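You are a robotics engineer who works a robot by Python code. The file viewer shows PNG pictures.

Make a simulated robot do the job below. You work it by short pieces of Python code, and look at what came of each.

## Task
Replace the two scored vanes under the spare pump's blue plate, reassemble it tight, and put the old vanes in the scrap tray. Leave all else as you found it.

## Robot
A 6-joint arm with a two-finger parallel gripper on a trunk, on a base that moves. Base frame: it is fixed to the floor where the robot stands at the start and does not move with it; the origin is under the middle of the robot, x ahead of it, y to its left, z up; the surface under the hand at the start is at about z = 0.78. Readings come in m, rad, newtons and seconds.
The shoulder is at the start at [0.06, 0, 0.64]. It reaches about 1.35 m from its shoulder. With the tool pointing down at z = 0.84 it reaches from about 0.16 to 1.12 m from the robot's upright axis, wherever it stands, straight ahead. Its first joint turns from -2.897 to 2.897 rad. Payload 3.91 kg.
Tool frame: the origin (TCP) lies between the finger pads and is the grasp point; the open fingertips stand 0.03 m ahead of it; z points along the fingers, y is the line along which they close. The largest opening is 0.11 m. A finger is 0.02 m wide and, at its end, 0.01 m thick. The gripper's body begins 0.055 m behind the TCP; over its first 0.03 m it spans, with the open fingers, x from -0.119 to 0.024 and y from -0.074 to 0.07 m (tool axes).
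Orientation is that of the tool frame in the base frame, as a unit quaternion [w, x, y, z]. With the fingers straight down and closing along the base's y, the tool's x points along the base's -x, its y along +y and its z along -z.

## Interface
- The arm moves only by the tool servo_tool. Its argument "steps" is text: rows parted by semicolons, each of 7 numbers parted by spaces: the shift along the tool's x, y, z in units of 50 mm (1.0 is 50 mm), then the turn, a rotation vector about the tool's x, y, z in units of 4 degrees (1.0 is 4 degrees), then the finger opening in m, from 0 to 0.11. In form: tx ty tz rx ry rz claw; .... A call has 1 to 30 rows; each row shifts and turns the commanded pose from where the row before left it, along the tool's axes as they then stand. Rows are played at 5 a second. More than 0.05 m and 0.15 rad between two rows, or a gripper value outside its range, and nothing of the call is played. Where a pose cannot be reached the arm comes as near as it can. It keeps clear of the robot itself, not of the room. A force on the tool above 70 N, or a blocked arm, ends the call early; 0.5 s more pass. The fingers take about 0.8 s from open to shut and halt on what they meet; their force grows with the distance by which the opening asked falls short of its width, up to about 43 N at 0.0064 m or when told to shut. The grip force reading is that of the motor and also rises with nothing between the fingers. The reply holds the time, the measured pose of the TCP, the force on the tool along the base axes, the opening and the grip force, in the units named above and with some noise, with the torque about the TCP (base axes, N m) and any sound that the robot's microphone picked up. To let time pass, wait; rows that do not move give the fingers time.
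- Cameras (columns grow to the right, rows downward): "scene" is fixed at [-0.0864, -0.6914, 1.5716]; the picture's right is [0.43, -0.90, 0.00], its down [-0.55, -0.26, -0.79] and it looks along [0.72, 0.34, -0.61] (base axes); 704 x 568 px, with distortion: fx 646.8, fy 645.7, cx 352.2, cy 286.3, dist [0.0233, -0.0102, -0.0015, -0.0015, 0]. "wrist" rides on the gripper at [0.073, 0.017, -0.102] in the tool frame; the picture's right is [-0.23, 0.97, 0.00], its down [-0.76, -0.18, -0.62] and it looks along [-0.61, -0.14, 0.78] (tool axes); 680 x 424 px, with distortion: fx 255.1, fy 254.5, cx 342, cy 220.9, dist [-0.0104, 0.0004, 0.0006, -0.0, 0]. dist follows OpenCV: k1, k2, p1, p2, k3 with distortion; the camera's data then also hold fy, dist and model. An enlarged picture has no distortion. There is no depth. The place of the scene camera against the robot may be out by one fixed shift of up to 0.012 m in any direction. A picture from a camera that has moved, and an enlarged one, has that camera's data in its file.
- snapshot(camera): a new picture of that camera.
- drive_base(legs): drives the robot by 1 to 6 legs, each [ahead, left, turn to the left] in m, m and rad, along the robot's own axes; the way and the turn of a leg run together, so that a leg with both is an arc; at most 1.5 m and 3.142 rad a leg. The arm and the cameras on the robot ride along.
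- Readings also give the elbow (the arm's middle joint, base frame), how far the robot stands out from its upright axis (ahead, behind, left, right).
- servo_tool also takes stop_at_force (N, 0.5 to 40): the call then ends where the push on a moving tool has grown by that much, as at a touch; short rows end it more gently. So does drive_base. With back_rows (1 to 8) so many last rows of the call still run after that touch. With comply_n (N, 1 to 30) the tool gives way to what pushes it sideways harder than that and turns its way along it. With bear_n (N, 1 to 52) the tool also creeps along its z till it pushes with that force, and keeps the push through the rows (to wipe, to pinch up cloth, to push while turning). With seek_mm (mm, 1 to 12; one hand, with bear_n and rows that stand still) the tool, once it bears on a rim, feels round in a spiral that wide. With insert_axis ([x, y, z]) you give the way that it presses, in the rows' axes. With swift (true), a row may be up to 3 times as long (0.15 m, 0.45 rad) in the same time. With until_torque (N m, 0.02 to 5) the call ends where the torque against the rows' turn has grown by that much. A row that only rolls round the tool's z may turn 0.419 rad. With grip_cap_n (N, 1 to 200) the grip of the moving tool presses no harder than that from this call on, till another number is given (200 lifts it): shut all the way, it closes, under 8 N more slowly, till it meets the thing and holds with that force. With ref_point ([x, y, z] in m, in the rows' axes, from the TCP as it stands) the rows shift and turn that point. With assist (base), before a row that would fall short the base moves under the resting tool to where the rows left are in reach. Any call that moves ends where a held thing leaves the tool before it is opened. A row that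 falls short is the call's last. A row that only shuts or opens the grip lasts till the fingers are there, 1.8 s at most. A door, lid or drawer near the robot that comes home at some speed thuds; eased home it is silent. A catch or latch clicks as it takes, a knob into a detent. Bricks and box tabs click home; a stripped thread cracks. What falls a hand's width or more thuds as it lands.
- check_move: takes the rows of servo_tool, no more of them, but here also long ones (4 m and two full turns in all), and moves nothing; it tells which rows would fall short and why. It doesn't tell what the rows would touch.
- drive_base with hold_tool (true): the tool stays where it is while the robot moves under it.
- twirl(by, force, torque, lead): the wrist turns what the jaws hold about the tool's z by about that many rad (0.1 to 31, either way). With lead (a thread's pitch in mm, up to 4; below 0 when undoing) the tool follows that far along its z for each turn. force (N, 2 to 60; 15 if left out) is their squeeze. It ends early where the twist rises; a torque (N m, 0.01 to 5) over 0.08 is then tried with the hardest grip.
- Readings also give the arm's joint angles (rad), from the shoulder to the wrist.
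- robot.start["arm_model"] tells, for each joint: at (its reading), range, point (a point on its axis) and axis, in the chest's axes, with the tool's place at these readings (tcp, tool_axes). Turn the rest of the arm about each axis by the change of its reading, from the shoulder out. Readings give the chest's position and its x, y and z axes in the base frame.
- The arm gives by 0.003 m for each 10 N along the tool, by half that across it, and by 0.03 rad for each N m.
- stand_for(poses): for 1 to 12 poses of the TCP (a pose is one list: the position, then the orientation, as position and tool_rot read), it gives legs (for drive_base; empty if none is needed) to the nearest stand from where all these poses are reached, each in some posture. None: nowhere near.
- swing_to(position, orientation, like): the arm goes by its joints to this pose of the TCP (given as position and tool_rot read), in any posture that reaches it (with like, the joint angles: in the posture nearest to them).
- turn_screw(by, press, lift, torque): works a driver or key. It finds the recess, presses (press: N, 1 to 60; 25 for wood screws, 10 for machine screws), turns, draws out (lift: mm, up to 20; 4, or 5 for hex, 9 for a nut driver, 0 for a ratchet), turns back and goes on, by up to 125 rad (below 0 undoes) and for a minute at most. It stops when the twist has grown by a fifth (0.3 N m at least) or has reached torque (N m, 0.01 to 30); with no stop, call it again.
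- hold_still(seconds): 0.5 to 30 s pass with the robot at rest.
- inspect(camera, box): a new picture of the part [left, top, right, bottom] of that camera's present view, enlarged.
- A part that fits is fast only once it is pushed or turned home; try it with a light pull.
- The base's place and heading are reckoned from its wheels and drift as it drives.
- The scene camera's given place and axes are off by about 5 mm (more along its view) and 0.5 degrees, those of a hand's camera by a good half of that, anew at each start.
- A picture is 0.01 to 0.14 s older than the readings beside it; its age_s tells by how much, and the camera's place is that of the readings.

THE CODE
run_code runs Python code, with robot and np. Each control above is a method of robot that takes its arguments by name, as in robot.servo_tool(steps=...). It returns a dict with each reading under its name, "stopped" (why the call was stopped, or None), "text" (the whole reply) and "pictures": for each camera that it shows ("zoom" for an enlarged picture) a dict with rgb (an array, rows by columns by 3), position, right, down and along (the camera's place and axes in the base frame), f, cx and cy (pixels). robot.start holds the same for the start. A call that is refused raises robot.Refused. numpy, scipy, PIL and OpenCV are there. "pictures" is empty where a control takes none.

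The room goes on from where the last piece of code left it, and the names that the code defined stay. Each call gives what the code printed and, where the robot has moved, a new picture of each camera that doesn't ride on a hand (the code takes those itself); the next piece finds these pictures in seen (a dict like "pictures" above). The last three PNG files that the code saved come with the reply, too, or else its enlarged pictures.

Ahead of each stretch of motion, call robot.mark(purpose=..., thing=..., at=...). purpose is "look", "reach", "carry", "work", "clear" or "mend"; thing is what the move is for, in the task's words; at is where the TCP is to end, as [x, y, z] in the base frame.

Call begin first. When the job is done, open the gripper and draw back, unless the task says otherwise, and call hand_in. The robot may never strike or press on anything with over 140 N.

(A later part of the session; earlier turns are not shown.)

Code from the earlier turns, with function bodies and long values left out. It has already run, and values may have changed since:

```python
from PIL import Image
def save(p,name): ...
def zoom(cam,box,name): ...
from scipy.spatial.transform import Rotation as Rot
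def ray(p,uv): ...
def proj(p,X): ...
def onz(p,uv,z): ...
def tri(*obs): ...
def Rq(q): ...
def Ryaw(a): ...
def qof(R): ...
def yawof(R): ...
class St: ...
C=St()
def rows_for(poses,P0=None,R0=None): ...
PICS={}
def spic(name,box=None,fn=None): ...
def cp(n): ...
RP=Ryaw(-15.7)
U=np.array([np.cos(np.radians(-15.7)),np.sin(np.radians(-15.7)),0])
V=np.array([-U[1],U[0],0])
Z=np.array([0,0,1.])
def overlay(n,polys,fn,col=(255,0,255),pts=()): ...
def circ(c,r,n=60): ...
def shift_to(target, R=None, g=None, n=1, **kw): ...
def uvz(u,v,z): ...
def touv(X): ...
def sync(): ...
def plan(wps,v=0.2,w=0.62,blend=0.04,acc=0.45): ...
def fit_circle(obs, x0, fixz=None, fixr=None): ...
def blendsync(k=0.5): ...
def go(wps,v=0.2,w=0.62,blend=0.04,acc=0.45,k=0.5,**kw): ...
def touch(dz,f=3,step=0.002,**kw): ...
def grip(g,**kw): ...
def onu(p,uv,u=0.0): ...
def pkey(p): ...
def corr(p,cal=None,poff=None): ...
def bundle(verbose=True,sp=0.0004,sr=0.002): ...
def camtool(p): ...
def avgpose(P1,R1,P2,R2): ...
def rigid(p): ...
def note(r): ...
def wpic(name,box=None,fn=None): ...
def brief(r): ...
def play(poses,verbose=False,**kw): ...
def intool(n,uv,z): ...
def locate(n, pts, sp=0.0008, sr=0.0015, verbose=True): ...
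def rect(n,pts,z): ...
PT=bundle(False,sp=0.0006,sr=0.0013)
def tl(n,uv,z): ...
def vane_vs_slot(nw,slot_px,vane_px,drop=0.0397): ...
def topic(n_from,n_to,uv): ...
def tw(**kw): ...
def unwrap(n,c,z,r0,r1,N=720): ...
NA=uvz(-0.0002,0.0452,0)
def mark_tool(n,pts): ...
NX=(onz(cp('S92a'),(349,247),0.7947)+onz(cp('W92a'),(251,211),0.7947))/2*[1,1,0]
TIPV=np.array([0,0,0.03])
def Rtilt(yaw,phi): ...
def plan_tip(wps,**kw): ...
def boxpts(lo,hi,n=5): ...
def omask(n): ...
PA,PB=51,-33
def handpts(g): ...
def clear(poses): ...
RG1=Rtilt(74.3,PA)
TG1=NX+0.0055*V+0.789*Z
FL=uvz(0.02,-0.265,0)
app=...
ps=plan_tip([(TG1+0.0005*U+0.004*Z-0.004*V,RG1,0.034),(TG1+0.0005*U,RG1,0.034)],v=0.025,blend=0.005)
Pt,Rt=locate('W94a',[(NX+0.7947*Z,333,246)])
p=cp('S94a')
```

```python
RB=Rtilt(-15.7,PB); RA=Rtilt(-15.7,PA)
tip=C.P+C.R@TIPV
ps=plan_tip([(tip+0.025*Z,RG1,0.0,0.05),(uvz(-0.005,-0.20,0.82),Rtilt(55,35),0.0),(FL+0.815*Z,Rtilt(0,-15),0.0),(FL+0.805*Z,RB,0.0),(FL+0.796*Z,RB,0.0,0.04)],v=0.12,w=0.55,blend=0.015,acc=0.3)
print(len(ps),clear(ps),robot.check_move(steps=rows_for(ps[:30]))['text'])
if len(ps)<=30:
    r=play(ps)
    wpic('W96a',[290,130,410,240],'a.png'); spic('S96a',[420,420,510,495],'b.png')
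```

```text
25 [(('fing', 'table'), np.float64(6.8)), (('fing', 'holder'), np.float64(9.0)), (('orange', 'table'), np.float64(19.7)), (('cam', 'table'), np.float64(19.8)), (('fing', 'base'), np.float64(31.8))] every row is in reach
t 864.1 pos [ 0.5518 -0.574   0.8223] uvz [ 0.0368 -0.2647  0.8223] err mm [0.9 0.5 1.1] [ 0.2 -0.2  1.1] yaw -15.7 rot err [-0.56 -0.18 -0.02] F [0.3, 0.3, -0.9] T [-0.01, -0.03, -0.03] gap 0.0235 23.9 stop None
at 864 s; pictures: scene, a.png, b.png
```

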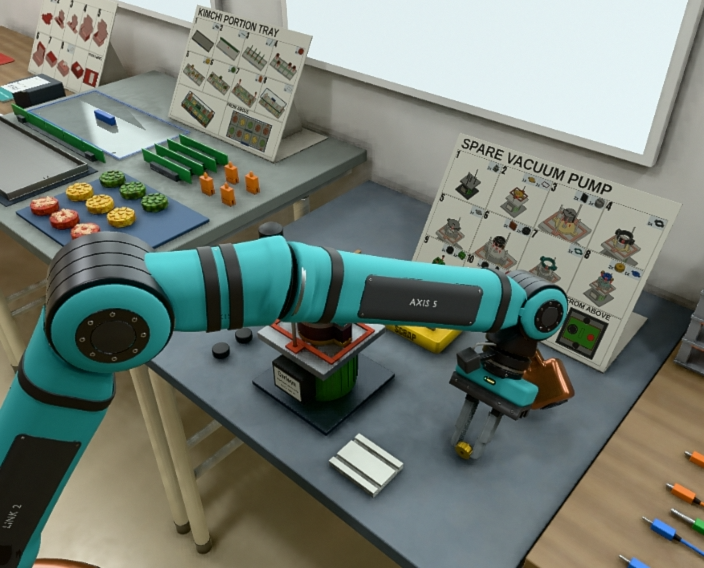

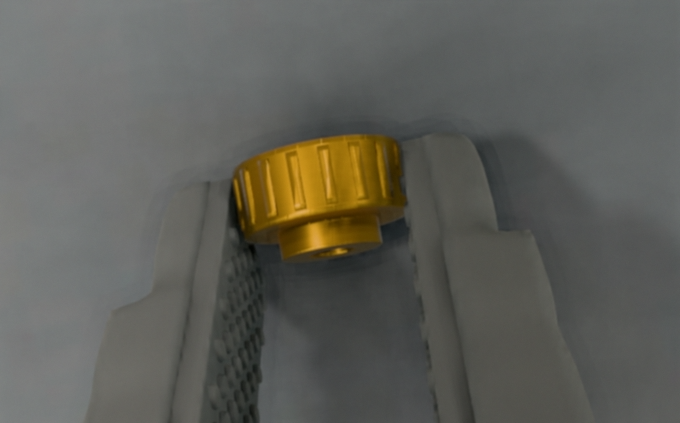

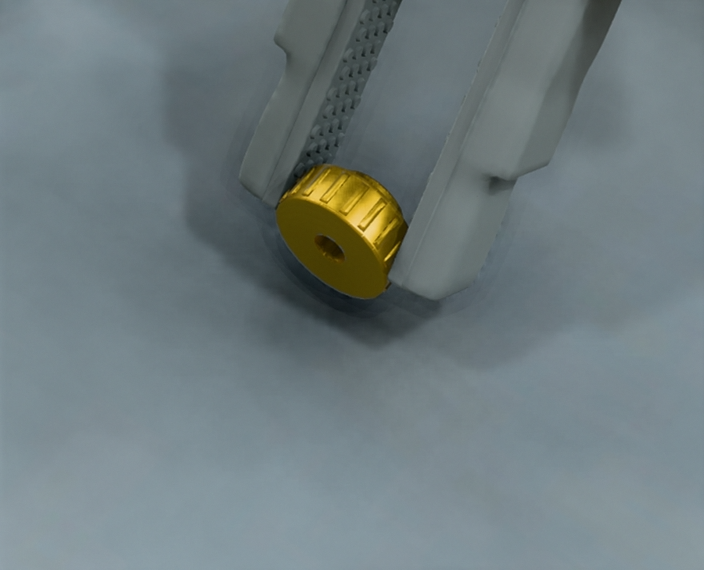

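```python
r=touch(0.012,f=2,step=0.001)
print('tip',touv(C.Pm+C.Rm@TIPV))
wpic('W97a',[290,130,410,240],'c.png')
if r['stopped']:
    r=grip(0.029)
    wpic('W98a',[290,130,410,240],'a.png'); spic('S98a',[440,432,490,474],'b.png')
```

```text
t 866.7 pos [ 0.5521 -0.575   0.8127] uvz [ 0.0373 -0.2656  0.8127] err mm [ 0.4 -1.   3.8] [ 1.2 -0.8  3.3] yaw -15.7 rot err [-0.57 -0.2  -0.  ] F [0.0, -0.4, 1.4] T [-0.01, 0.06, 0.0] gap 0.0235 24.5 stop stopped in row 10: the force on the tool changed by as much as was asked; the commanded pose now lies on the row's line, as far along as the tool got
tip [ 0.0212 -0.2659  0.7875]
t 867.2 pos [ 0.5516 -0.5754  0.8131] uvz [ 0.037  -0.2661  0.8131] err mm [ 0.  -1.4  0.6] [ 0.7 -1.2  0.1] yaw -15.6 rot err [-0.56 -0.09  0.06] F [0.4, -0.1, -0.1] T [-0.02, -0.05, 0.03] gap 0.0296 0.1 stop None
['mean force: [-0.07, 0.11, 0.57]']
at 867 s; pictures: scene, c.png, a.png, b.png
```

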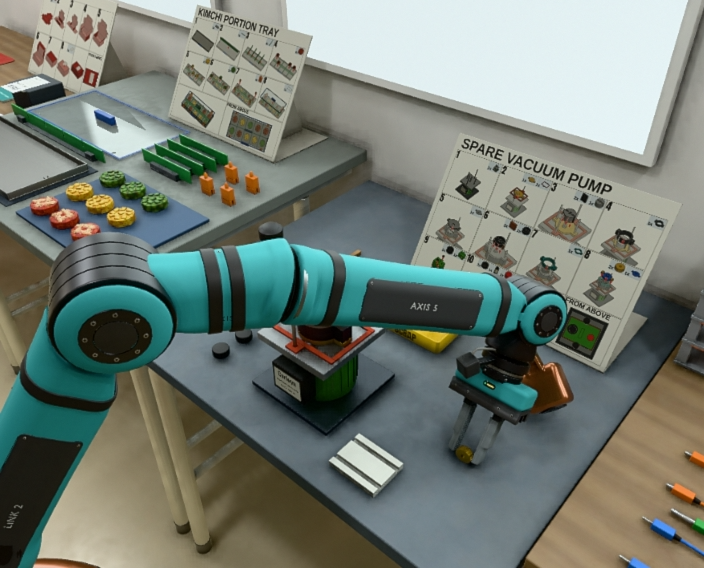

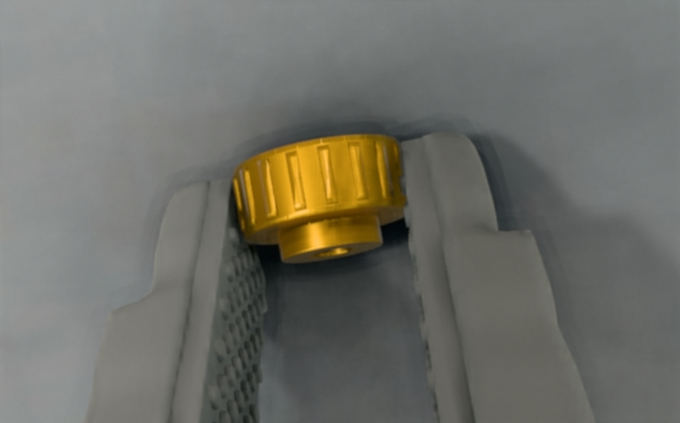

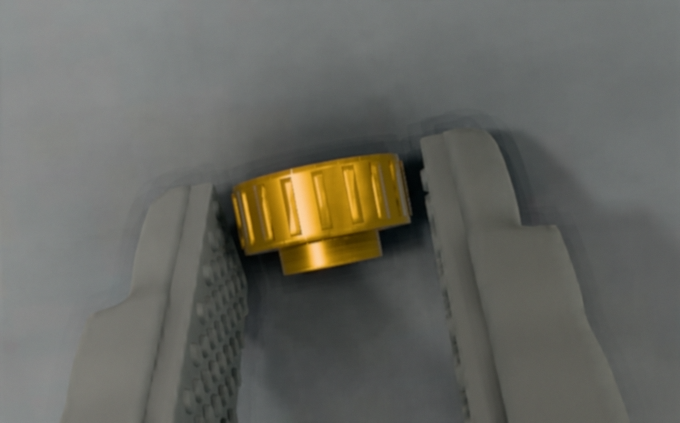

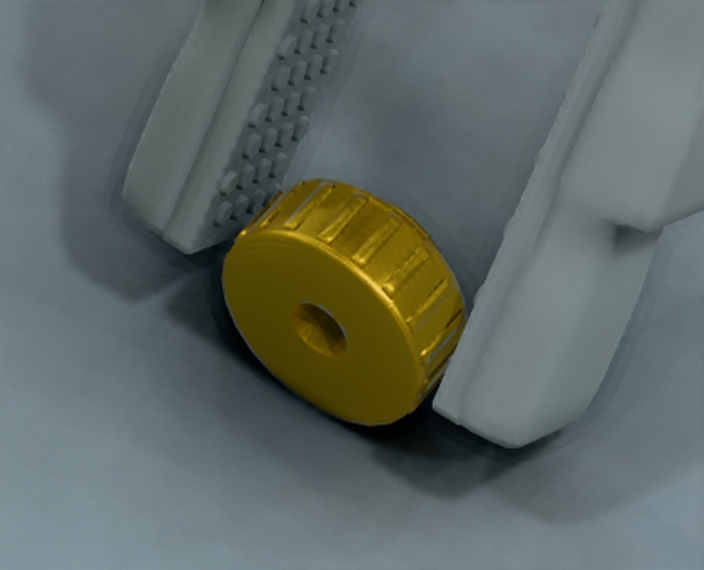

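```python
fc=onz(cp('S98a'),(320,328),0.7919); ft=onz(cp('W98a'),(315,163),0.8037); print(touv(fc),touv(ft))
hb=onz(cp('W98a'),(332,267),0.7985); print('hub end',touv(hb),'cmd tip',touv(C.P+C.R@TIPV))
NC=uvz((touv(fc)[0]+touv(ft)[0])/2+0.005,touv(fc)[1],0.7919); print(touv(NC))
TG2=NC+0.003*RA[:,2]
tip=C.P+C.R@TIPV
ps=plan_tip([((tip+TG2)/2+0.003*Z,Rtilt(-15.7,9),0.036),(TG2+0.001*Z,Rtilt(-15.7,45),0.036),(TG2,RA,0.036)],v=0.12,w=0.5,blend=0.001,acc=0.3)
print(len(ps),clear(ps),robot.check_move(steps=rows_for(ps[:30]))['text'])
r=play(ps)
wpic('W99a',[290,130,410,240],'a.png'); spic('S99a',[430,425,500,480],'b.png')
```

```text
[ 0.0142 -0.2656  0.7919] [ 0.0143 -0.2652  0.8037]
hub end [ 0.0286 -0.2662  0.7985] cmd tip [ 0.02   -0.265   0.7876]
[ 0.0192 -0.2656  0.7919]
17 [(('fing', 'table'), np.float64(2.2)), (('orange', 'table'), np.float64(14.8)), (('cam', 'table'), np.float64(15.3)), (('cam', 'holder'), np.float64(28.3)), (('body', 'holder'), np.float64(33.1))] every row is in reach
t 871.0 pos [ 0.515  -0.5647  0.809 ] uvz [-0.0011 -0.2657  0.809 ] err mm [ 0.9 -0.4 -0.5] [ 0.2 -0.1  0.8] yaw -15.8 rot err [-0.57  0.08 -0.12] F [0.3, -0.1, 0.0] T [0.03, 0.0, -0.04] gap 0.0353 0.0 stop None
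at 871 s; pictures: scene, a.png, b.png
```

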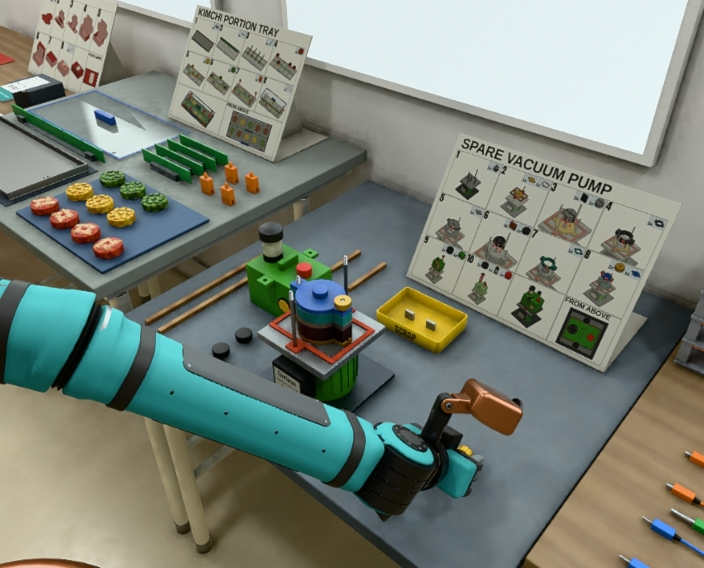

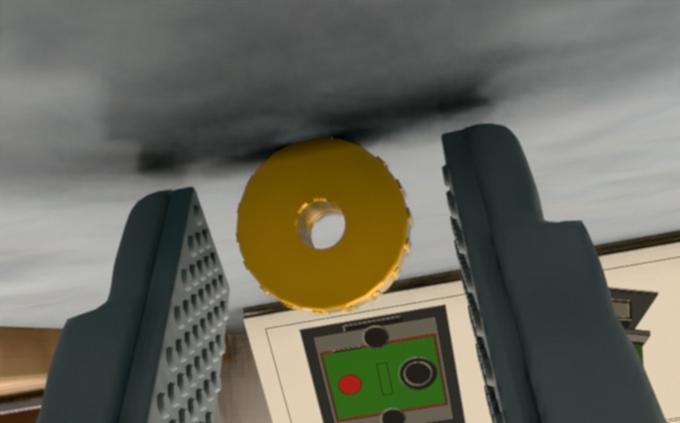

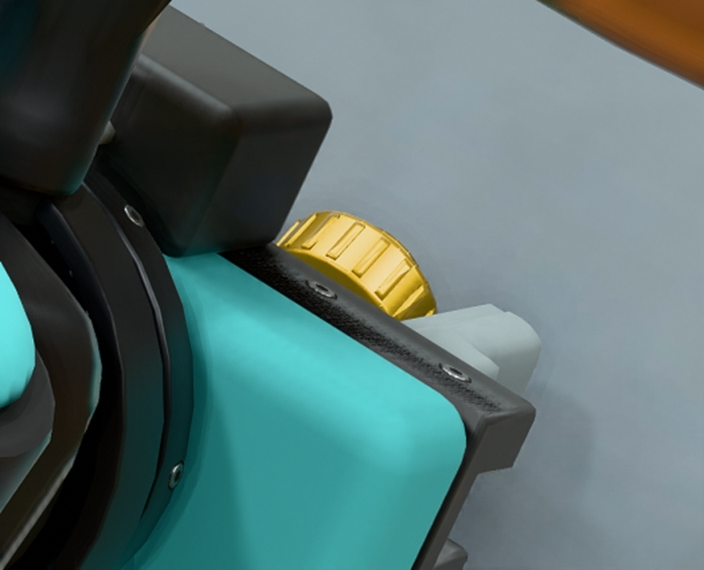

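```python
r=grip(0.0,grip_cap_n=25); wpic('W100a',[290,130,410,240],'c.png')
tip=C.P+C.R@TIPV
ps=plan_tip([(tip+0.012*Z,Rtilt(-15.7,47),0.0,0.05),(FL*[1,1,0]+0.805*Z,Rtilt(-15.7,-25),0.0),(FL+0.794*Z,RB,0.0,0.04)],v=0.12,w=0.5,blend=0.004,acc=0.3)
print(len(ps),clear(ps))
r=play(ps)
if not r['stopped']:
    r=touch(0.011,f=2,step=0.001); print('tip',touv(C.Pm+C.Rm@TIPV))
wpic('W101a',[290,130,410,240],'a.png'); spic('S101a',[440,432,490,474],'b.png')
```

```text
t 872.0 pos [ 0.514 -0.564  0.81 ] uvz [-0.0023 -0.2653  0.81  ] err mm [ 0.1 -0.2  0.9] [-1.1  0.9  1.4] yaw -15.8 rot err [-0.36 -0.39 -0.14] F [-1.6, 0.4, 1.9] T [-0.03, -0.01, -0.01] gap 0.0237 22.7 stop None
['mean force: [-0.17, -0.12, 0.68]']
20 [(('fing', 'table'), np.float64(6.6)), (('orange', 'table'), np.float64(17.7)), (('cam', 'table'), np.float64(23.0)), (('cam', 'holder'), np.float64(31.7)), (('body', 'holder'), np.float64(39.2))]
t 876.4 pos [ 0.5519 -0.5745  0.8205] uvz [ 0.037  -0.2652  0.8205] err mm [0.6 0.3 1.2] [ 0.7 -1.1  1.5] yaw -15.6 rot err [-0.38 -0.24  0.12] F [-0.5, -0.2, -1.0] T [0.02, -0.01, 0.01] gap 0.0237 22.6 stop None
t 879.0 pos [ 0.5515 -0.5738  0.8116] uvz [ 0.0365 -0.2646  0.8116] err mm [-0.1  0.7  3.3] [0.6 0.  3.6] yaw -15.7 rot err [-0.32 -0.35  0.03] F [0.2, 0.1, -0.6] T [-0.03, 0.01, -0.04] gap 0.0237 22.2 stop stopped in row 11: the force on the tool changed by as much as was asked; the commanded pose now lies on the row's line, as far along as the tool got
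tip [ 0.0203 -0.2647  0.7864]
at 879 s; pictures: scene, c.png, a.png, b.png
```

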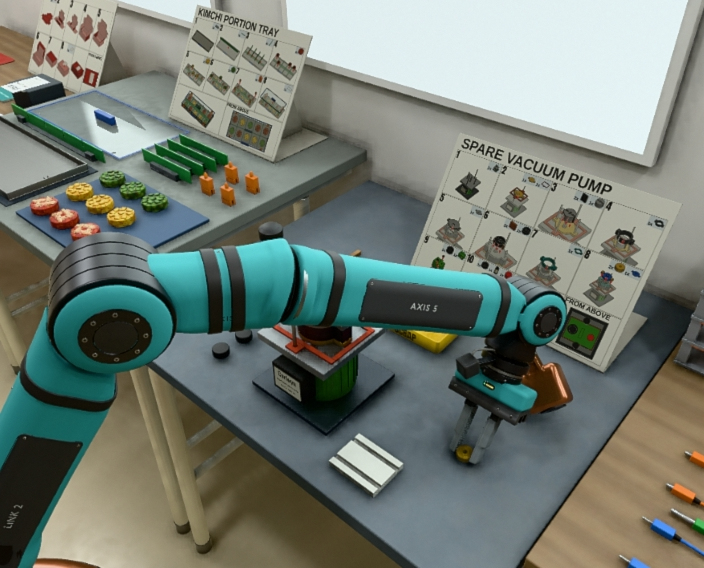

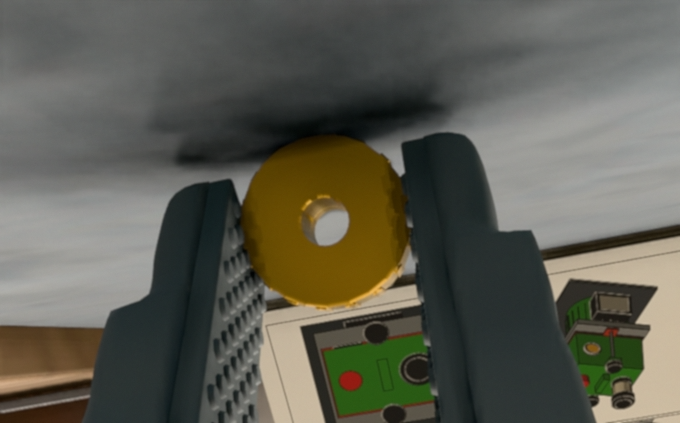

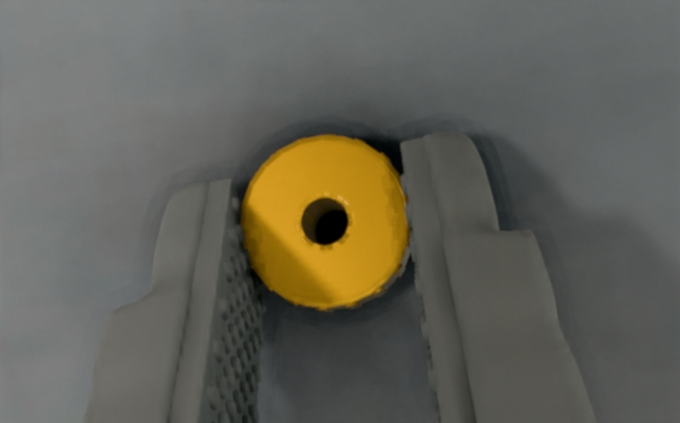

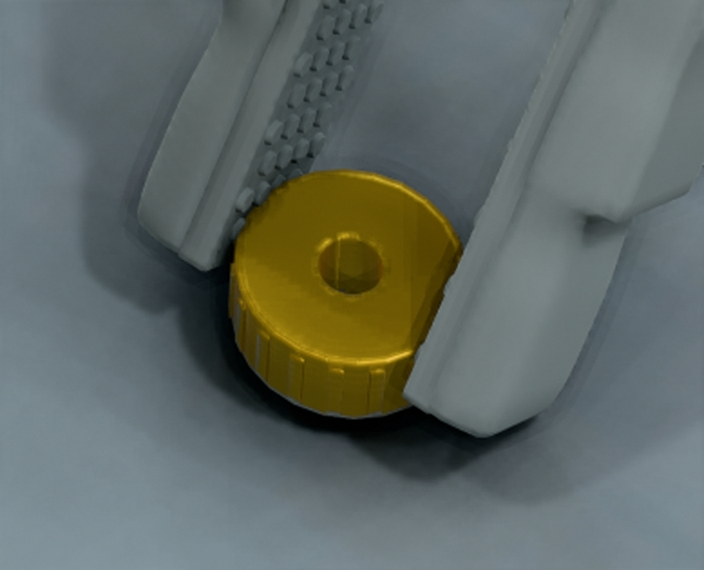

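```python
r=grip(0.036)
wpic('W102a',[290,130,410,240],'a.png'); spic('S102a',[440,432,490,474],'b.png')
```

```text
t 879.6 pos [ 0.5524 -0.574   0.8113] uvz [ 0.0373 -0.2645  0.8113] err mm [ 0.5  0.1 -0.3] [ 1.6  0.2 -0.4] yaw -15.6 rot err [-0.24 -0.28  0.05] F [-0.2, 0.2, -0.3] T [0.0, 0.02, -0.02] gap 0.0355 0.0 stop None
['mean force: [0.01, 0.36, -0.1]']
at 880 s; pictures: scene, a.png, b.png
```

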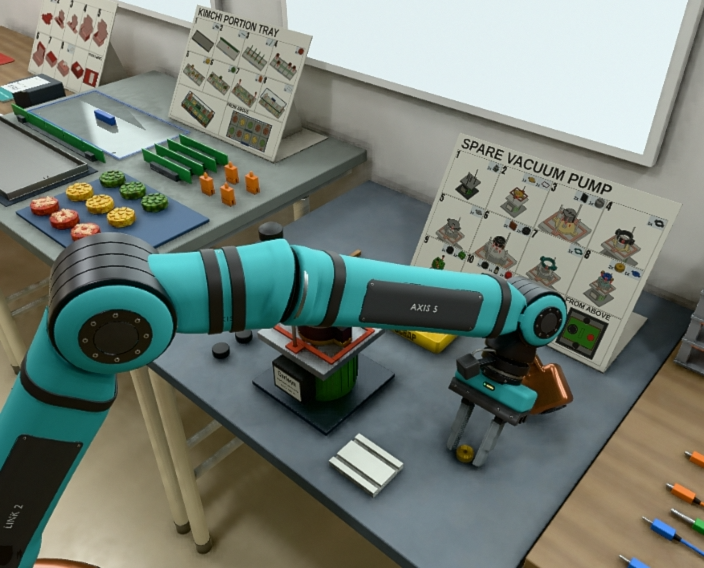

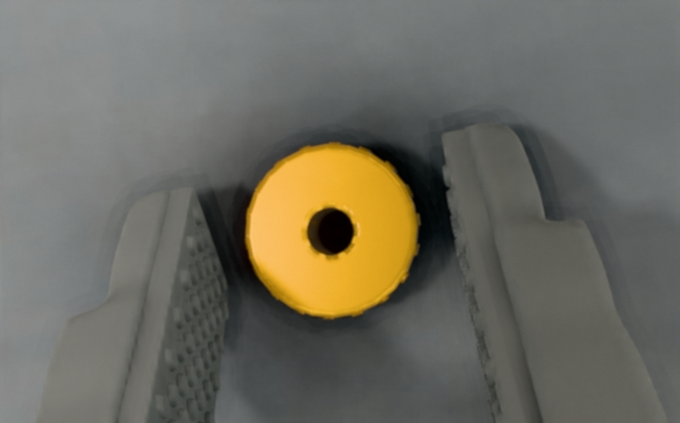

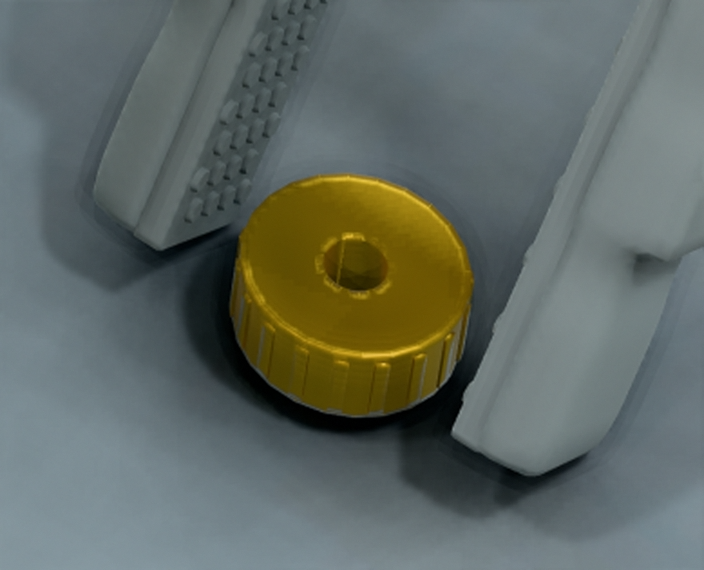

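```python
a=onz(cp('W102a'),(331,231),0.7947); b=onz(cp('S102a'),(356,264),0.7947); print(touv(a),touv(b),'cmd tip',touv(C.P+C.R@TIPV))
NT=(a+b)/2*[1,1,0]; tip=C.P+C.R@TIPV
ps=plan_tip([((tip+NT+0.7862*Z)/2+0.002*Z,Rtilt(-15.7,-16),0.036),(NT+0.7862*Z,RP,0.036)],v=0.12,w=0.5,blend=0.001,acc=0.3)
r=play(ps)
wpic('W103a',[260,110,430,250],'a.png'); save(PICS['W81a'],'b.png')
```

```text
[ 0.0238 -0.2639  0.7947] [ 0.0219 -0.2648  0.7947] cmd tip [ 0.02   -0.265   0.7865]
t 881.7 pos [ 0.5385 -0.5701  0.8163] uvz [ 0.023  -0.2645  0.8163] err mm [0.  0.6 0.6] [ 0.1 -1.  -0.5] yaw -15.7 rot err [-0.52 -0.01 -0.04] F [-0.2, 0.3, -0.3] T [-0.05, 0.03, 0.01] gap 0.0355 0.2 stop None
at 882 s; pictures: scene, a.png, b.png
```

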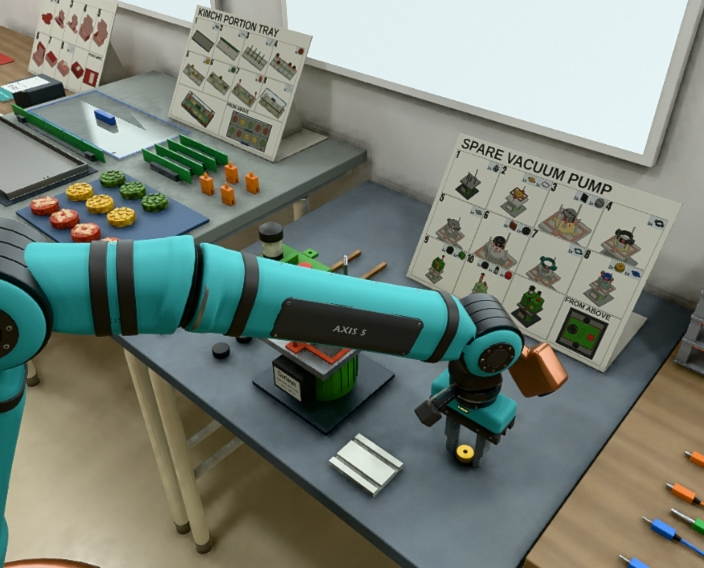

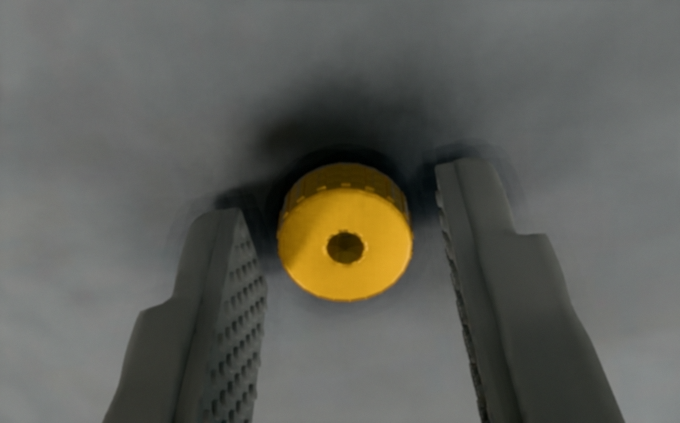

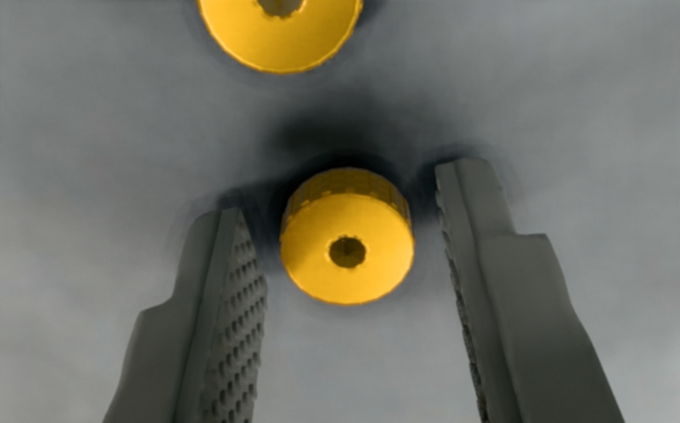

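```python
C.R=Rot.from_rotvec(0.85*Rot.from_matrix(C.Rm@C.R.T).as_rotvec()).as_matrix()@C.R
P1=C.P+RP@[0.0005,-0.0002,0]
r=play([(P1,RP,0.036),(P1,RP,0.0)],grip_cap_n=30); wpic('W104a',[260,110,430,250],'c.png')
robot.mark(purpose='carry',thing='left brass nut onto its stud',at=list(NA+1.006*Z))
r=go([(C.P+0.02*Z,RP,0.0,0.06),(uvz(0.01,-0.21,0.99),RP,0.0),(uvz(0.0,-0.10,1.045),RP,0.0),(NA+1.042*Z,RP,0.0),(NA+1.019*Z,RP,0.0,0.05)],v=0.15,acc=0.25,blend=0.02,k=0)
wpic('W105a',[200,70,440,260],'a.png'); spic('S105a',[265,240,335,300],'b.png')
```

```text
t 882.6 pos [ 0.5384 -0.5701  0.8161] uvz [ 0.0228 -0.2646  0.8161] err mm [ 0.5  0.7 -0.2] [ 0.4 -1.1  0. ] yaw -15.7 rot err [ 0.17 -0.15  0.03] F [0.6, -0.1, -0.1] T [0.01, -0.01, 0.01] gap 0.0237 28.5 stop None
t 887.2 pos [ 0.5988 -0.266   1.0208] uvz [-0.0013  0.0445  1.0208] err mm [-1.   0.7  1.4] [-1.5 -1.5  2.2] yaw -15.7 rot err [ 0.22 -0.18 -0.03] F [0.5, -0.3, -0.4] T [0.01, 0.05, 0.02] gap 0.0237 27.9 stop None
at 887 s; pictures: scene, c.png, a.png, b.png
```

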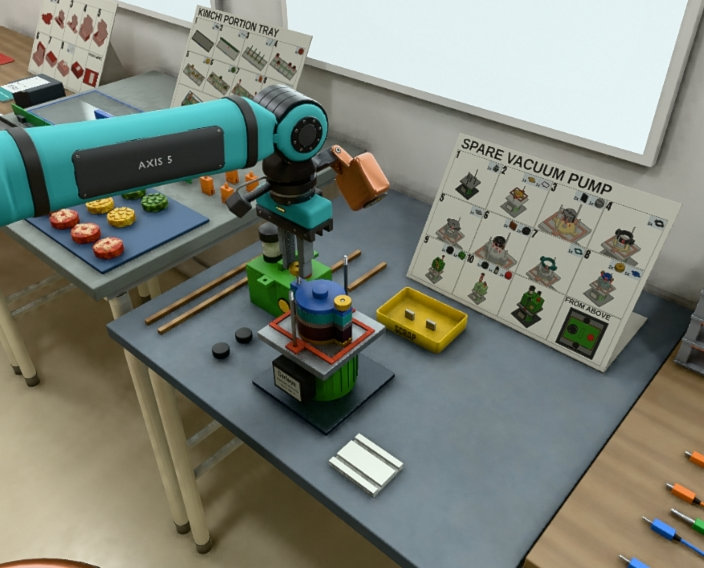

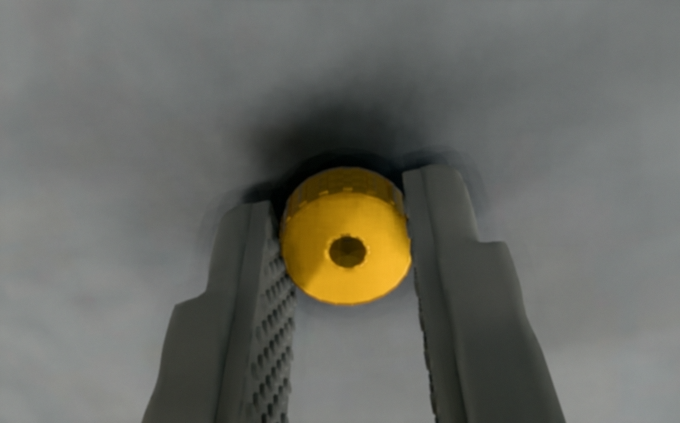

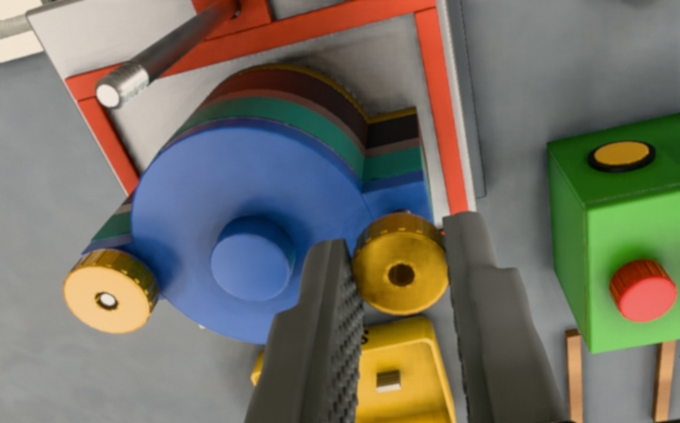

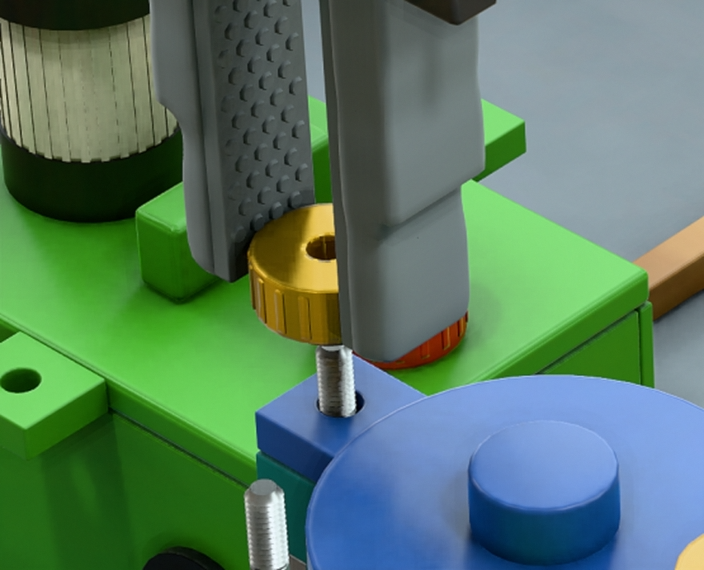

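```python
Pt,Rt=locate('W105a',[('stud1',107,96),('sB',108,299),('fl-',26,14),('ringA_no',421,169)])
X,e=tri((cp('W105a'),(401,275)),(cp('S105a'),(327,248))); print(touv(X),e,Rt.T@(X-Pt),touv(PT['sA']))
spic('S105b',[320,285,365,325],'a.png'); save(PICS['S18c'],'b.png')
```

```text
W105a true uvz [-0.0009  0.0457  1.0204] yaw -15.69 tilt [0.13 0.23] cmd [-0.0002  0.0452  1.019 ] res [ 0.7 -0.1 -0.3  0.1 -0.5  1.4  0.6 -1.3]
[-0.0003  0.0456  0.9974] [0.0001, 0.0001] [-0.0006 -0.0002  0.0229] [-0.0002  0.0458  0.9786]
at 887 s; pictures: a.png, b.png
```

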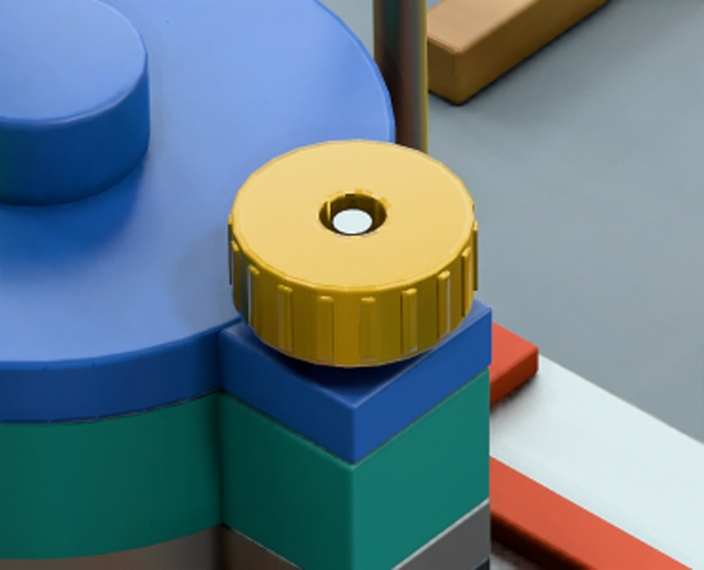

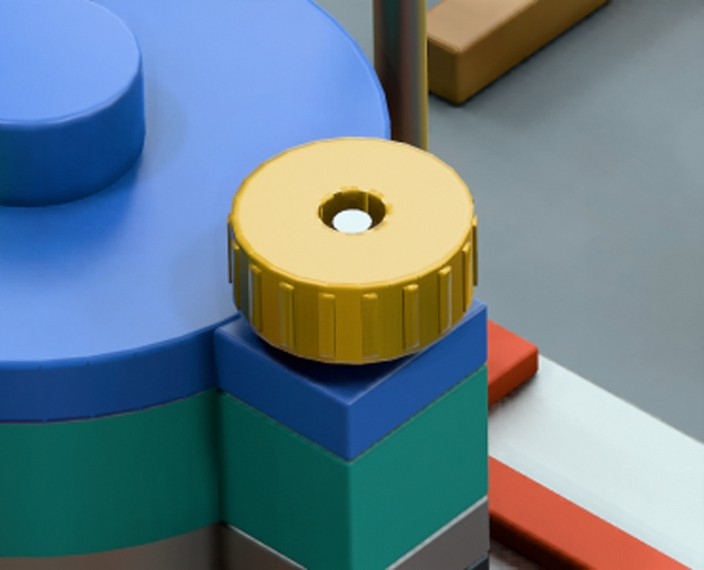

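```python
r=touch(0.019,f=3,step=0.0014)
spic('S106a',[265,240,335,300],'c.png')
if r['stopped'] and C.Pm[2]<1.009:
    robot.mark(purpose='work',thing='left brass nut',at=list(NA+1.002*Z))
    r=tw(by=31,force=15,torque=0.3,lead=1.0)
    wpic('W107a',[260,110,430,250],'a.png'); spic('S107a',[265,240,335,300],'b.png')
```

```text
t 889.1 pos [ 0.6005 -0.2663  1.0129] uvz [0.0004 0.0447 1.0129] err mm [ 1.3 -0.5 13.1] [-0.3 -0.9 12.7] yaw -15.7 rot err [ 0.21 -0.23  0.03] F [1.9, 1.1, -0.1] T [0.02, -0.05, 0.0] gap 0.0237 28.4 stop stopped in row 7: the force on the tool changed by as much as was asked; the commanded pose now lies on the row's line, as far along as the tool got
at 889 s; pictures: scene, c.png
```

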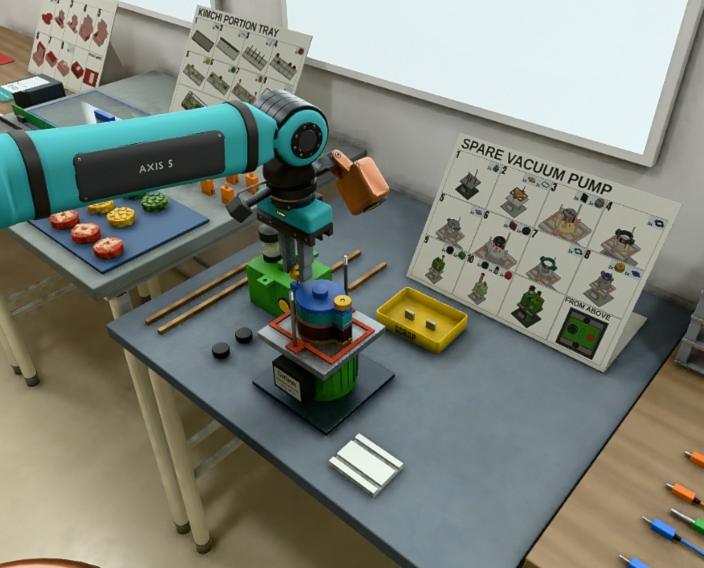

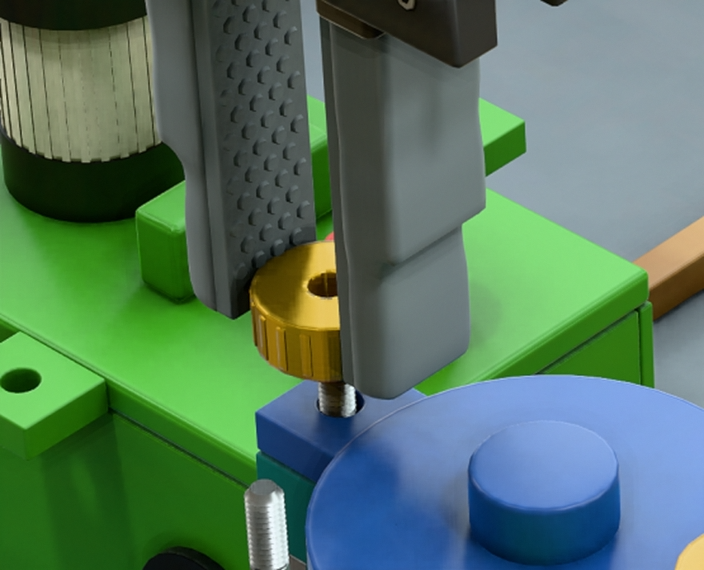

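```python
P0=C.P+np.array([0.00025,0.00015,0])
r=play([(P0-0.0011*(i+1)*Z,C.R,0.0) for i in range(10)],stop_at_force=5)
wpic('W107a',[260,110,430,250],'a.png'); spic('S107a',[265,240,335,300],'b.png')
```

```text
t 891.2 pos [ 0.5992 -0.2647  1.0058] uvz [-0.0013  0.0458  1.0058] err mm [-1.   1.5  4.1] [-1.2  0.   3.7] yaw -15.7 rot err [ 0.23 -0.19 -0.  ] F [1.8, 1.6, -0.6] T [0.06, -0.05, 0.03] gap 0.0236 27.6 stop stopped in row 8: the force on the tool changed by as much as was asked; the commanded pose now lies on the row's line, as far along as the tool got
at 891 s; pictures: scene, a.png, b.png
```

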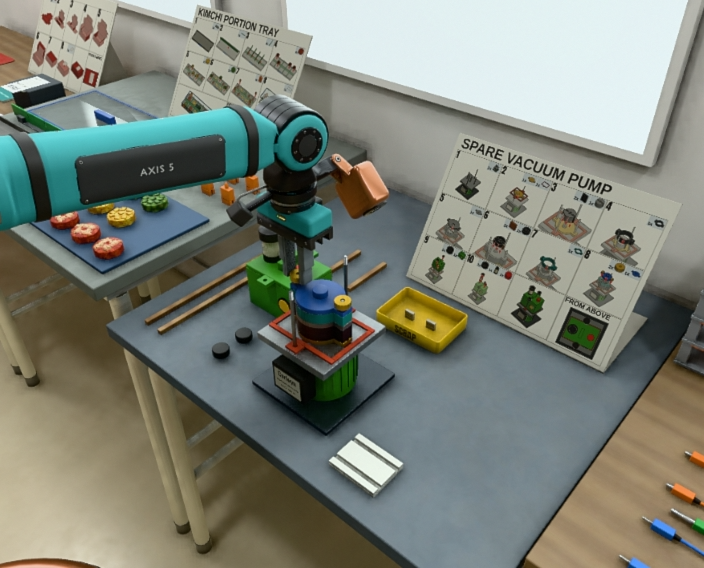

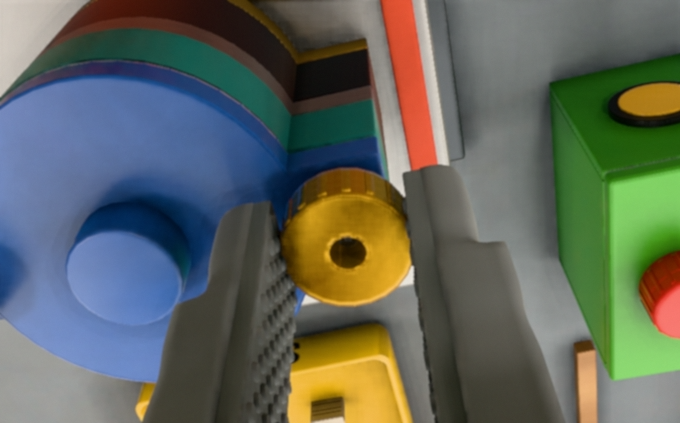

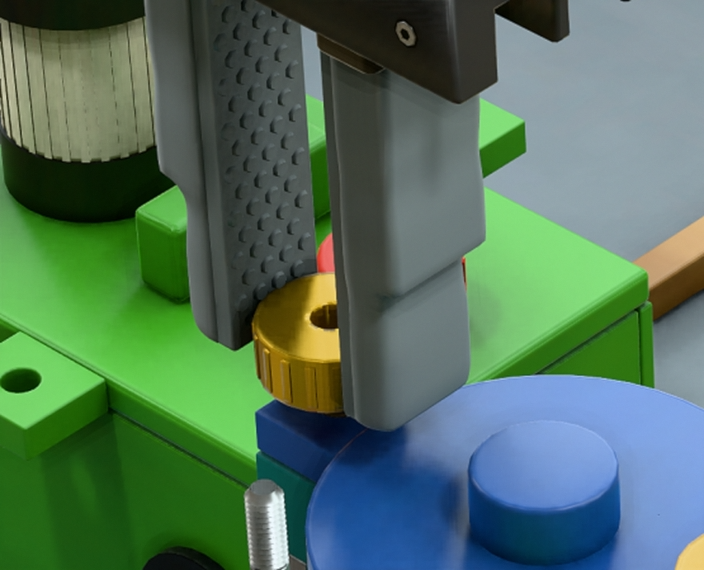

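```python
robot.mark(purpose='work',thing='left brass nut',at=list(NA+1.002*Z))
r=tw(by=31,force=15,torque=0.33,lead=1.0)
wpic('W108a',[260,110,430,250],'a.png'); spic('S108a',[265,240,335,300],'b.png')
```

```text
['time: 949.5', 'position: [0.6001, -0.265, 1.0038]', 'tool_rot: [0.007, 1.0, 0.027, 0.004]', 'force: [0.2, 0.5, 0.0]', 'mean force: [-0.57, 0.17, -0.48]', 'torque: [-0.02, 0.03, 0.01]', 'finger_gap: 0.0378', 'finger_force: 0.0', 'joint angles: [0.454, 0.0, 0.0, 1.693, -0.009, 1.433, 2.637]', 'fingers rolled: 18.5', 'strokes: 7'] uvz [-0.0004  0.0456  1.0041] yaw -176.9
at 949 s; pictures: scene, a.png, b.png
```

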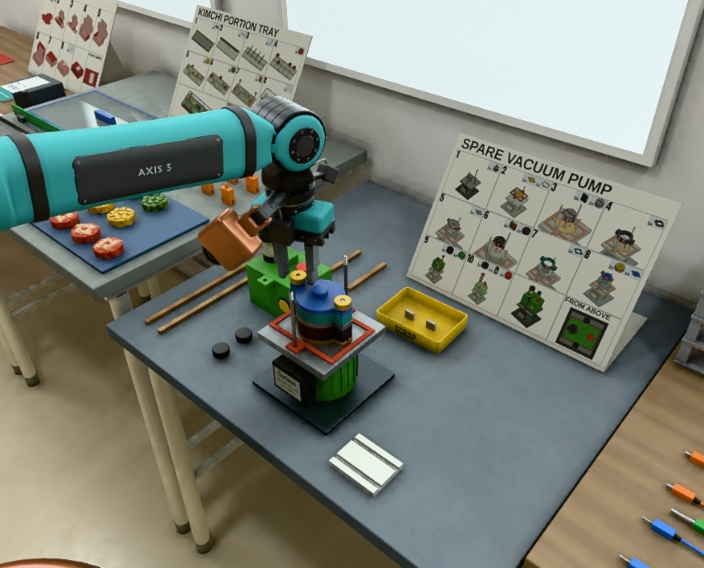

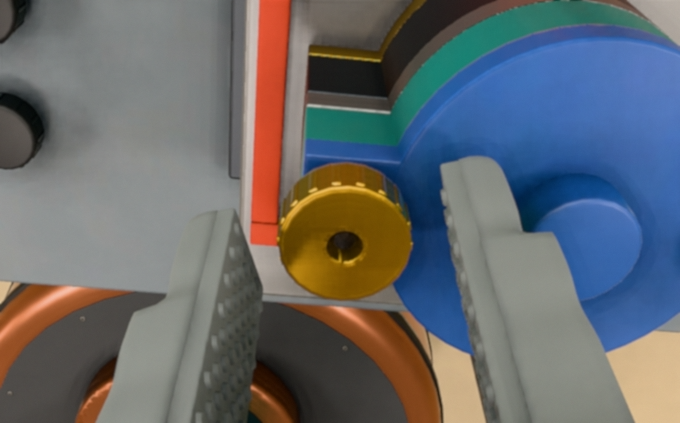

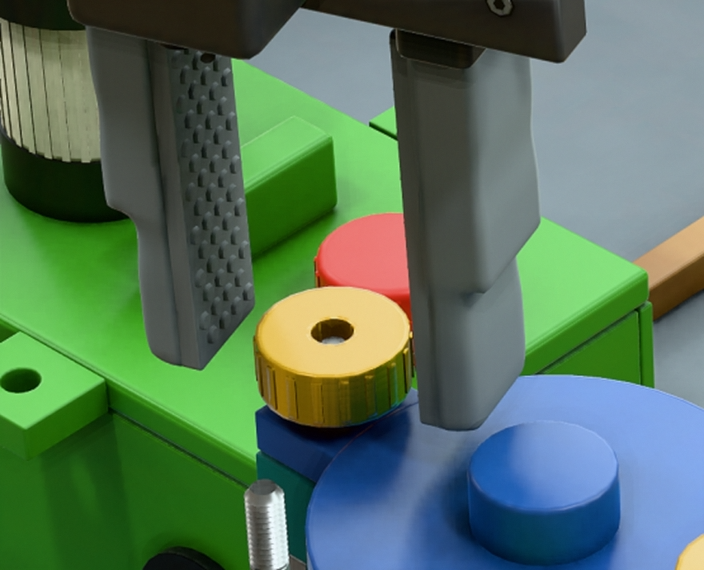

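```python
r=play([(C.P-0.0025*Z,C.R,C.g)],grip_cap_n=200)
r=tw(by=20,force=15,torque=0.35,lead=1.0)
wpic('W109a',[305,150,395,230],'a.png'); spic('S109a',[280,262,360,332],'b.png'); save(PICS['S18b'],'c.png')
```

```text
t 950.1 pos [ 0.6004 -0.2664  1.0016] uvz [0.0003 0.0445 1.0016] err mm [ 0.1 -1.1 -0. ] [ 0.7 -1.3 -0.1] yaw -177.0 rot err [ 0.02  0.04 -0.02] F [0.8, 0.1, 0.5] T [0.03, -0.03, 0.01] gap 0.0378 0.1 stop None
['time: 1022.9', 'position: [0.5997, -0.2657, 1.0007]', 'tool_rot: [-0.001, 0.212, 0.977, -0.002]', 'force: [0.7, -0.3, -0.3]', 'mean force: [0.4, 0.32, 0.12]', 'torque: [-0.01, 0.03, 0.0]', 'finger_gap: 0.0373', 'finger_force: 0.0', 'joint angles: [0.457, 0.005, 0.0, 1.693, -0.002, 1.443, -0.031]', 'fingers rolled: 12.95', 'strokes: 8', 'stopped: the twist at the wrist rose to the torque asked for'] uvz [-0.0007  0.0451  1.0003] yaw -24.4
at 1023 s; pictures: scene, a.png, b.png, c.png
```

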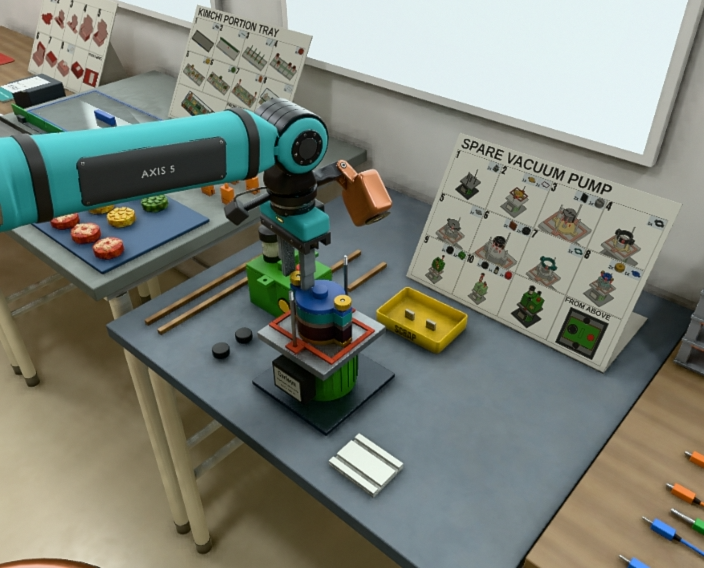

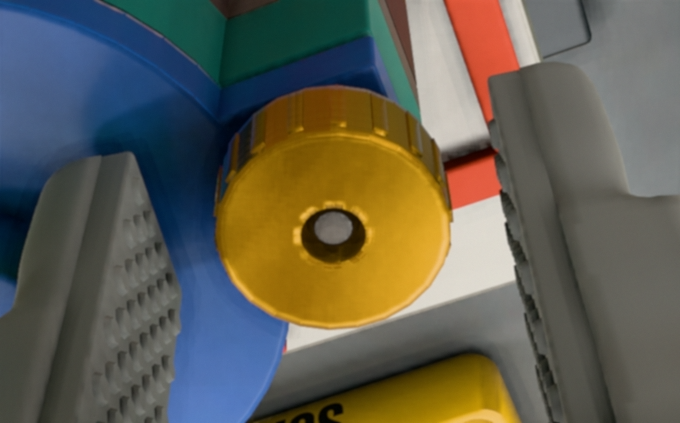

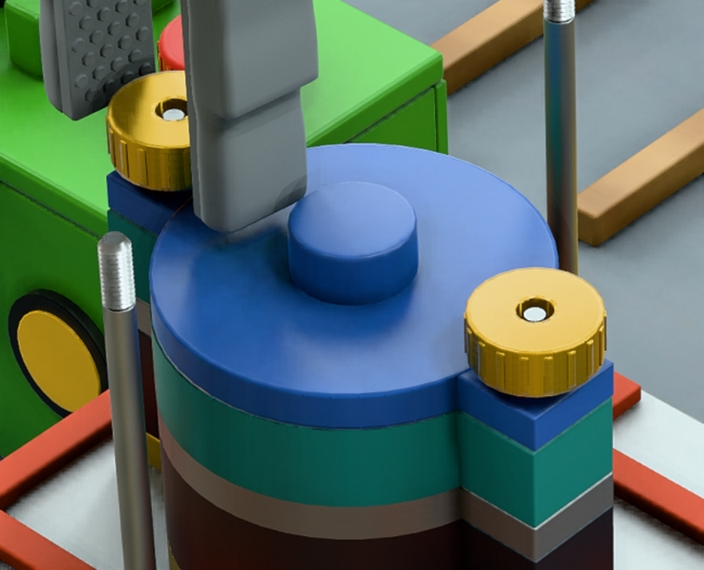

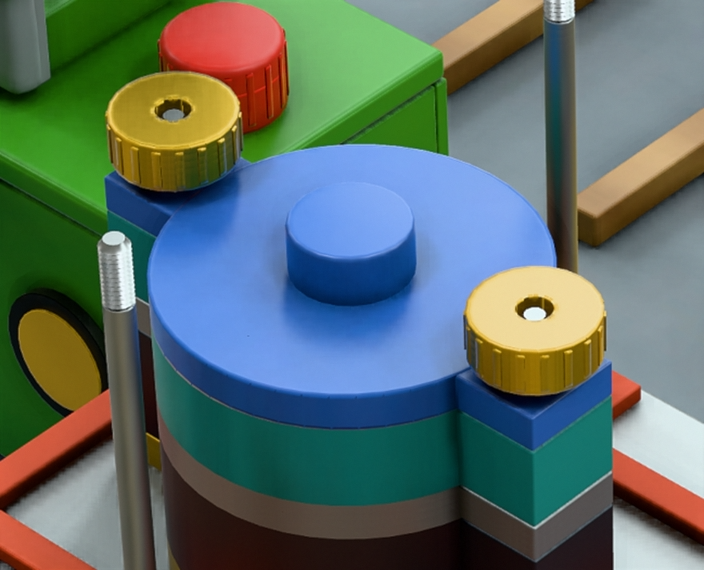

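```python
r=grip(0.0,grip_cap_n=200)
wpic('W110a',[305,150,395,230],'a.png'); y0=yawof(C.Rm); R0=C.R.copy(); P0=C.P.copy()
poses=[(P0,R0@Rot.from_euler('z',1.5*(i+1),degrees=True).as_matrix(),0.0) for i in range(14)]
r=play(poses,until_torque=0.45); print('turned',y0-yawof(C.Rm))
wpic('W111a',[305,150,395,230],'b.png')
ims=[]
for n in ['W110a','W111a']:
    c=onz(cp(n),(326,232),0.9797); ims+=[unwrap(n,c,0.9797,0.002,0.0055),unwrap(n,c,0.9795,0.0105,0.014)]
Image.fromarray(np.vstack([ims[0],ims[2],ims[1],ims[3]])).resize((1440,480)).save('c.png')
```

```text
t 1023.9 pos [ 0.6012 -0.2652  1.0014] uvz [0.0007 0.0459 1.0014] err mm [1.8 0.7 1.4] [1.5 0.2 0.9] yaw -24.4 rot err [ 0.03 -0.02  0.04] F [0.3, 0.7, -0.6] T [0.03, -0.04, 0.03] gap 0.0231 43.0 stop None
['mean force: [0.19, 0.17, 0.13]']
t 1027.8 pos [ 0.6006 -0.2646  1.0019] uvz [0.0001 0.0464 1.0019] err mm [1.4 1.  1.3] [0.8 1.1 2. ] yaw -36.7 rot err [ 0.17 -0.15  8.75] F [1.6, 2.2, 1.2] T [0.05, -0.13, -0.1] gap 0.0233 43.3 stop stopped in row 10: the torque grew by the amount asked; the commanded pose is now the measured one
turned 12.288961487509223
at 1028 s; pictures: scene, a.png, b.png, c.png
```

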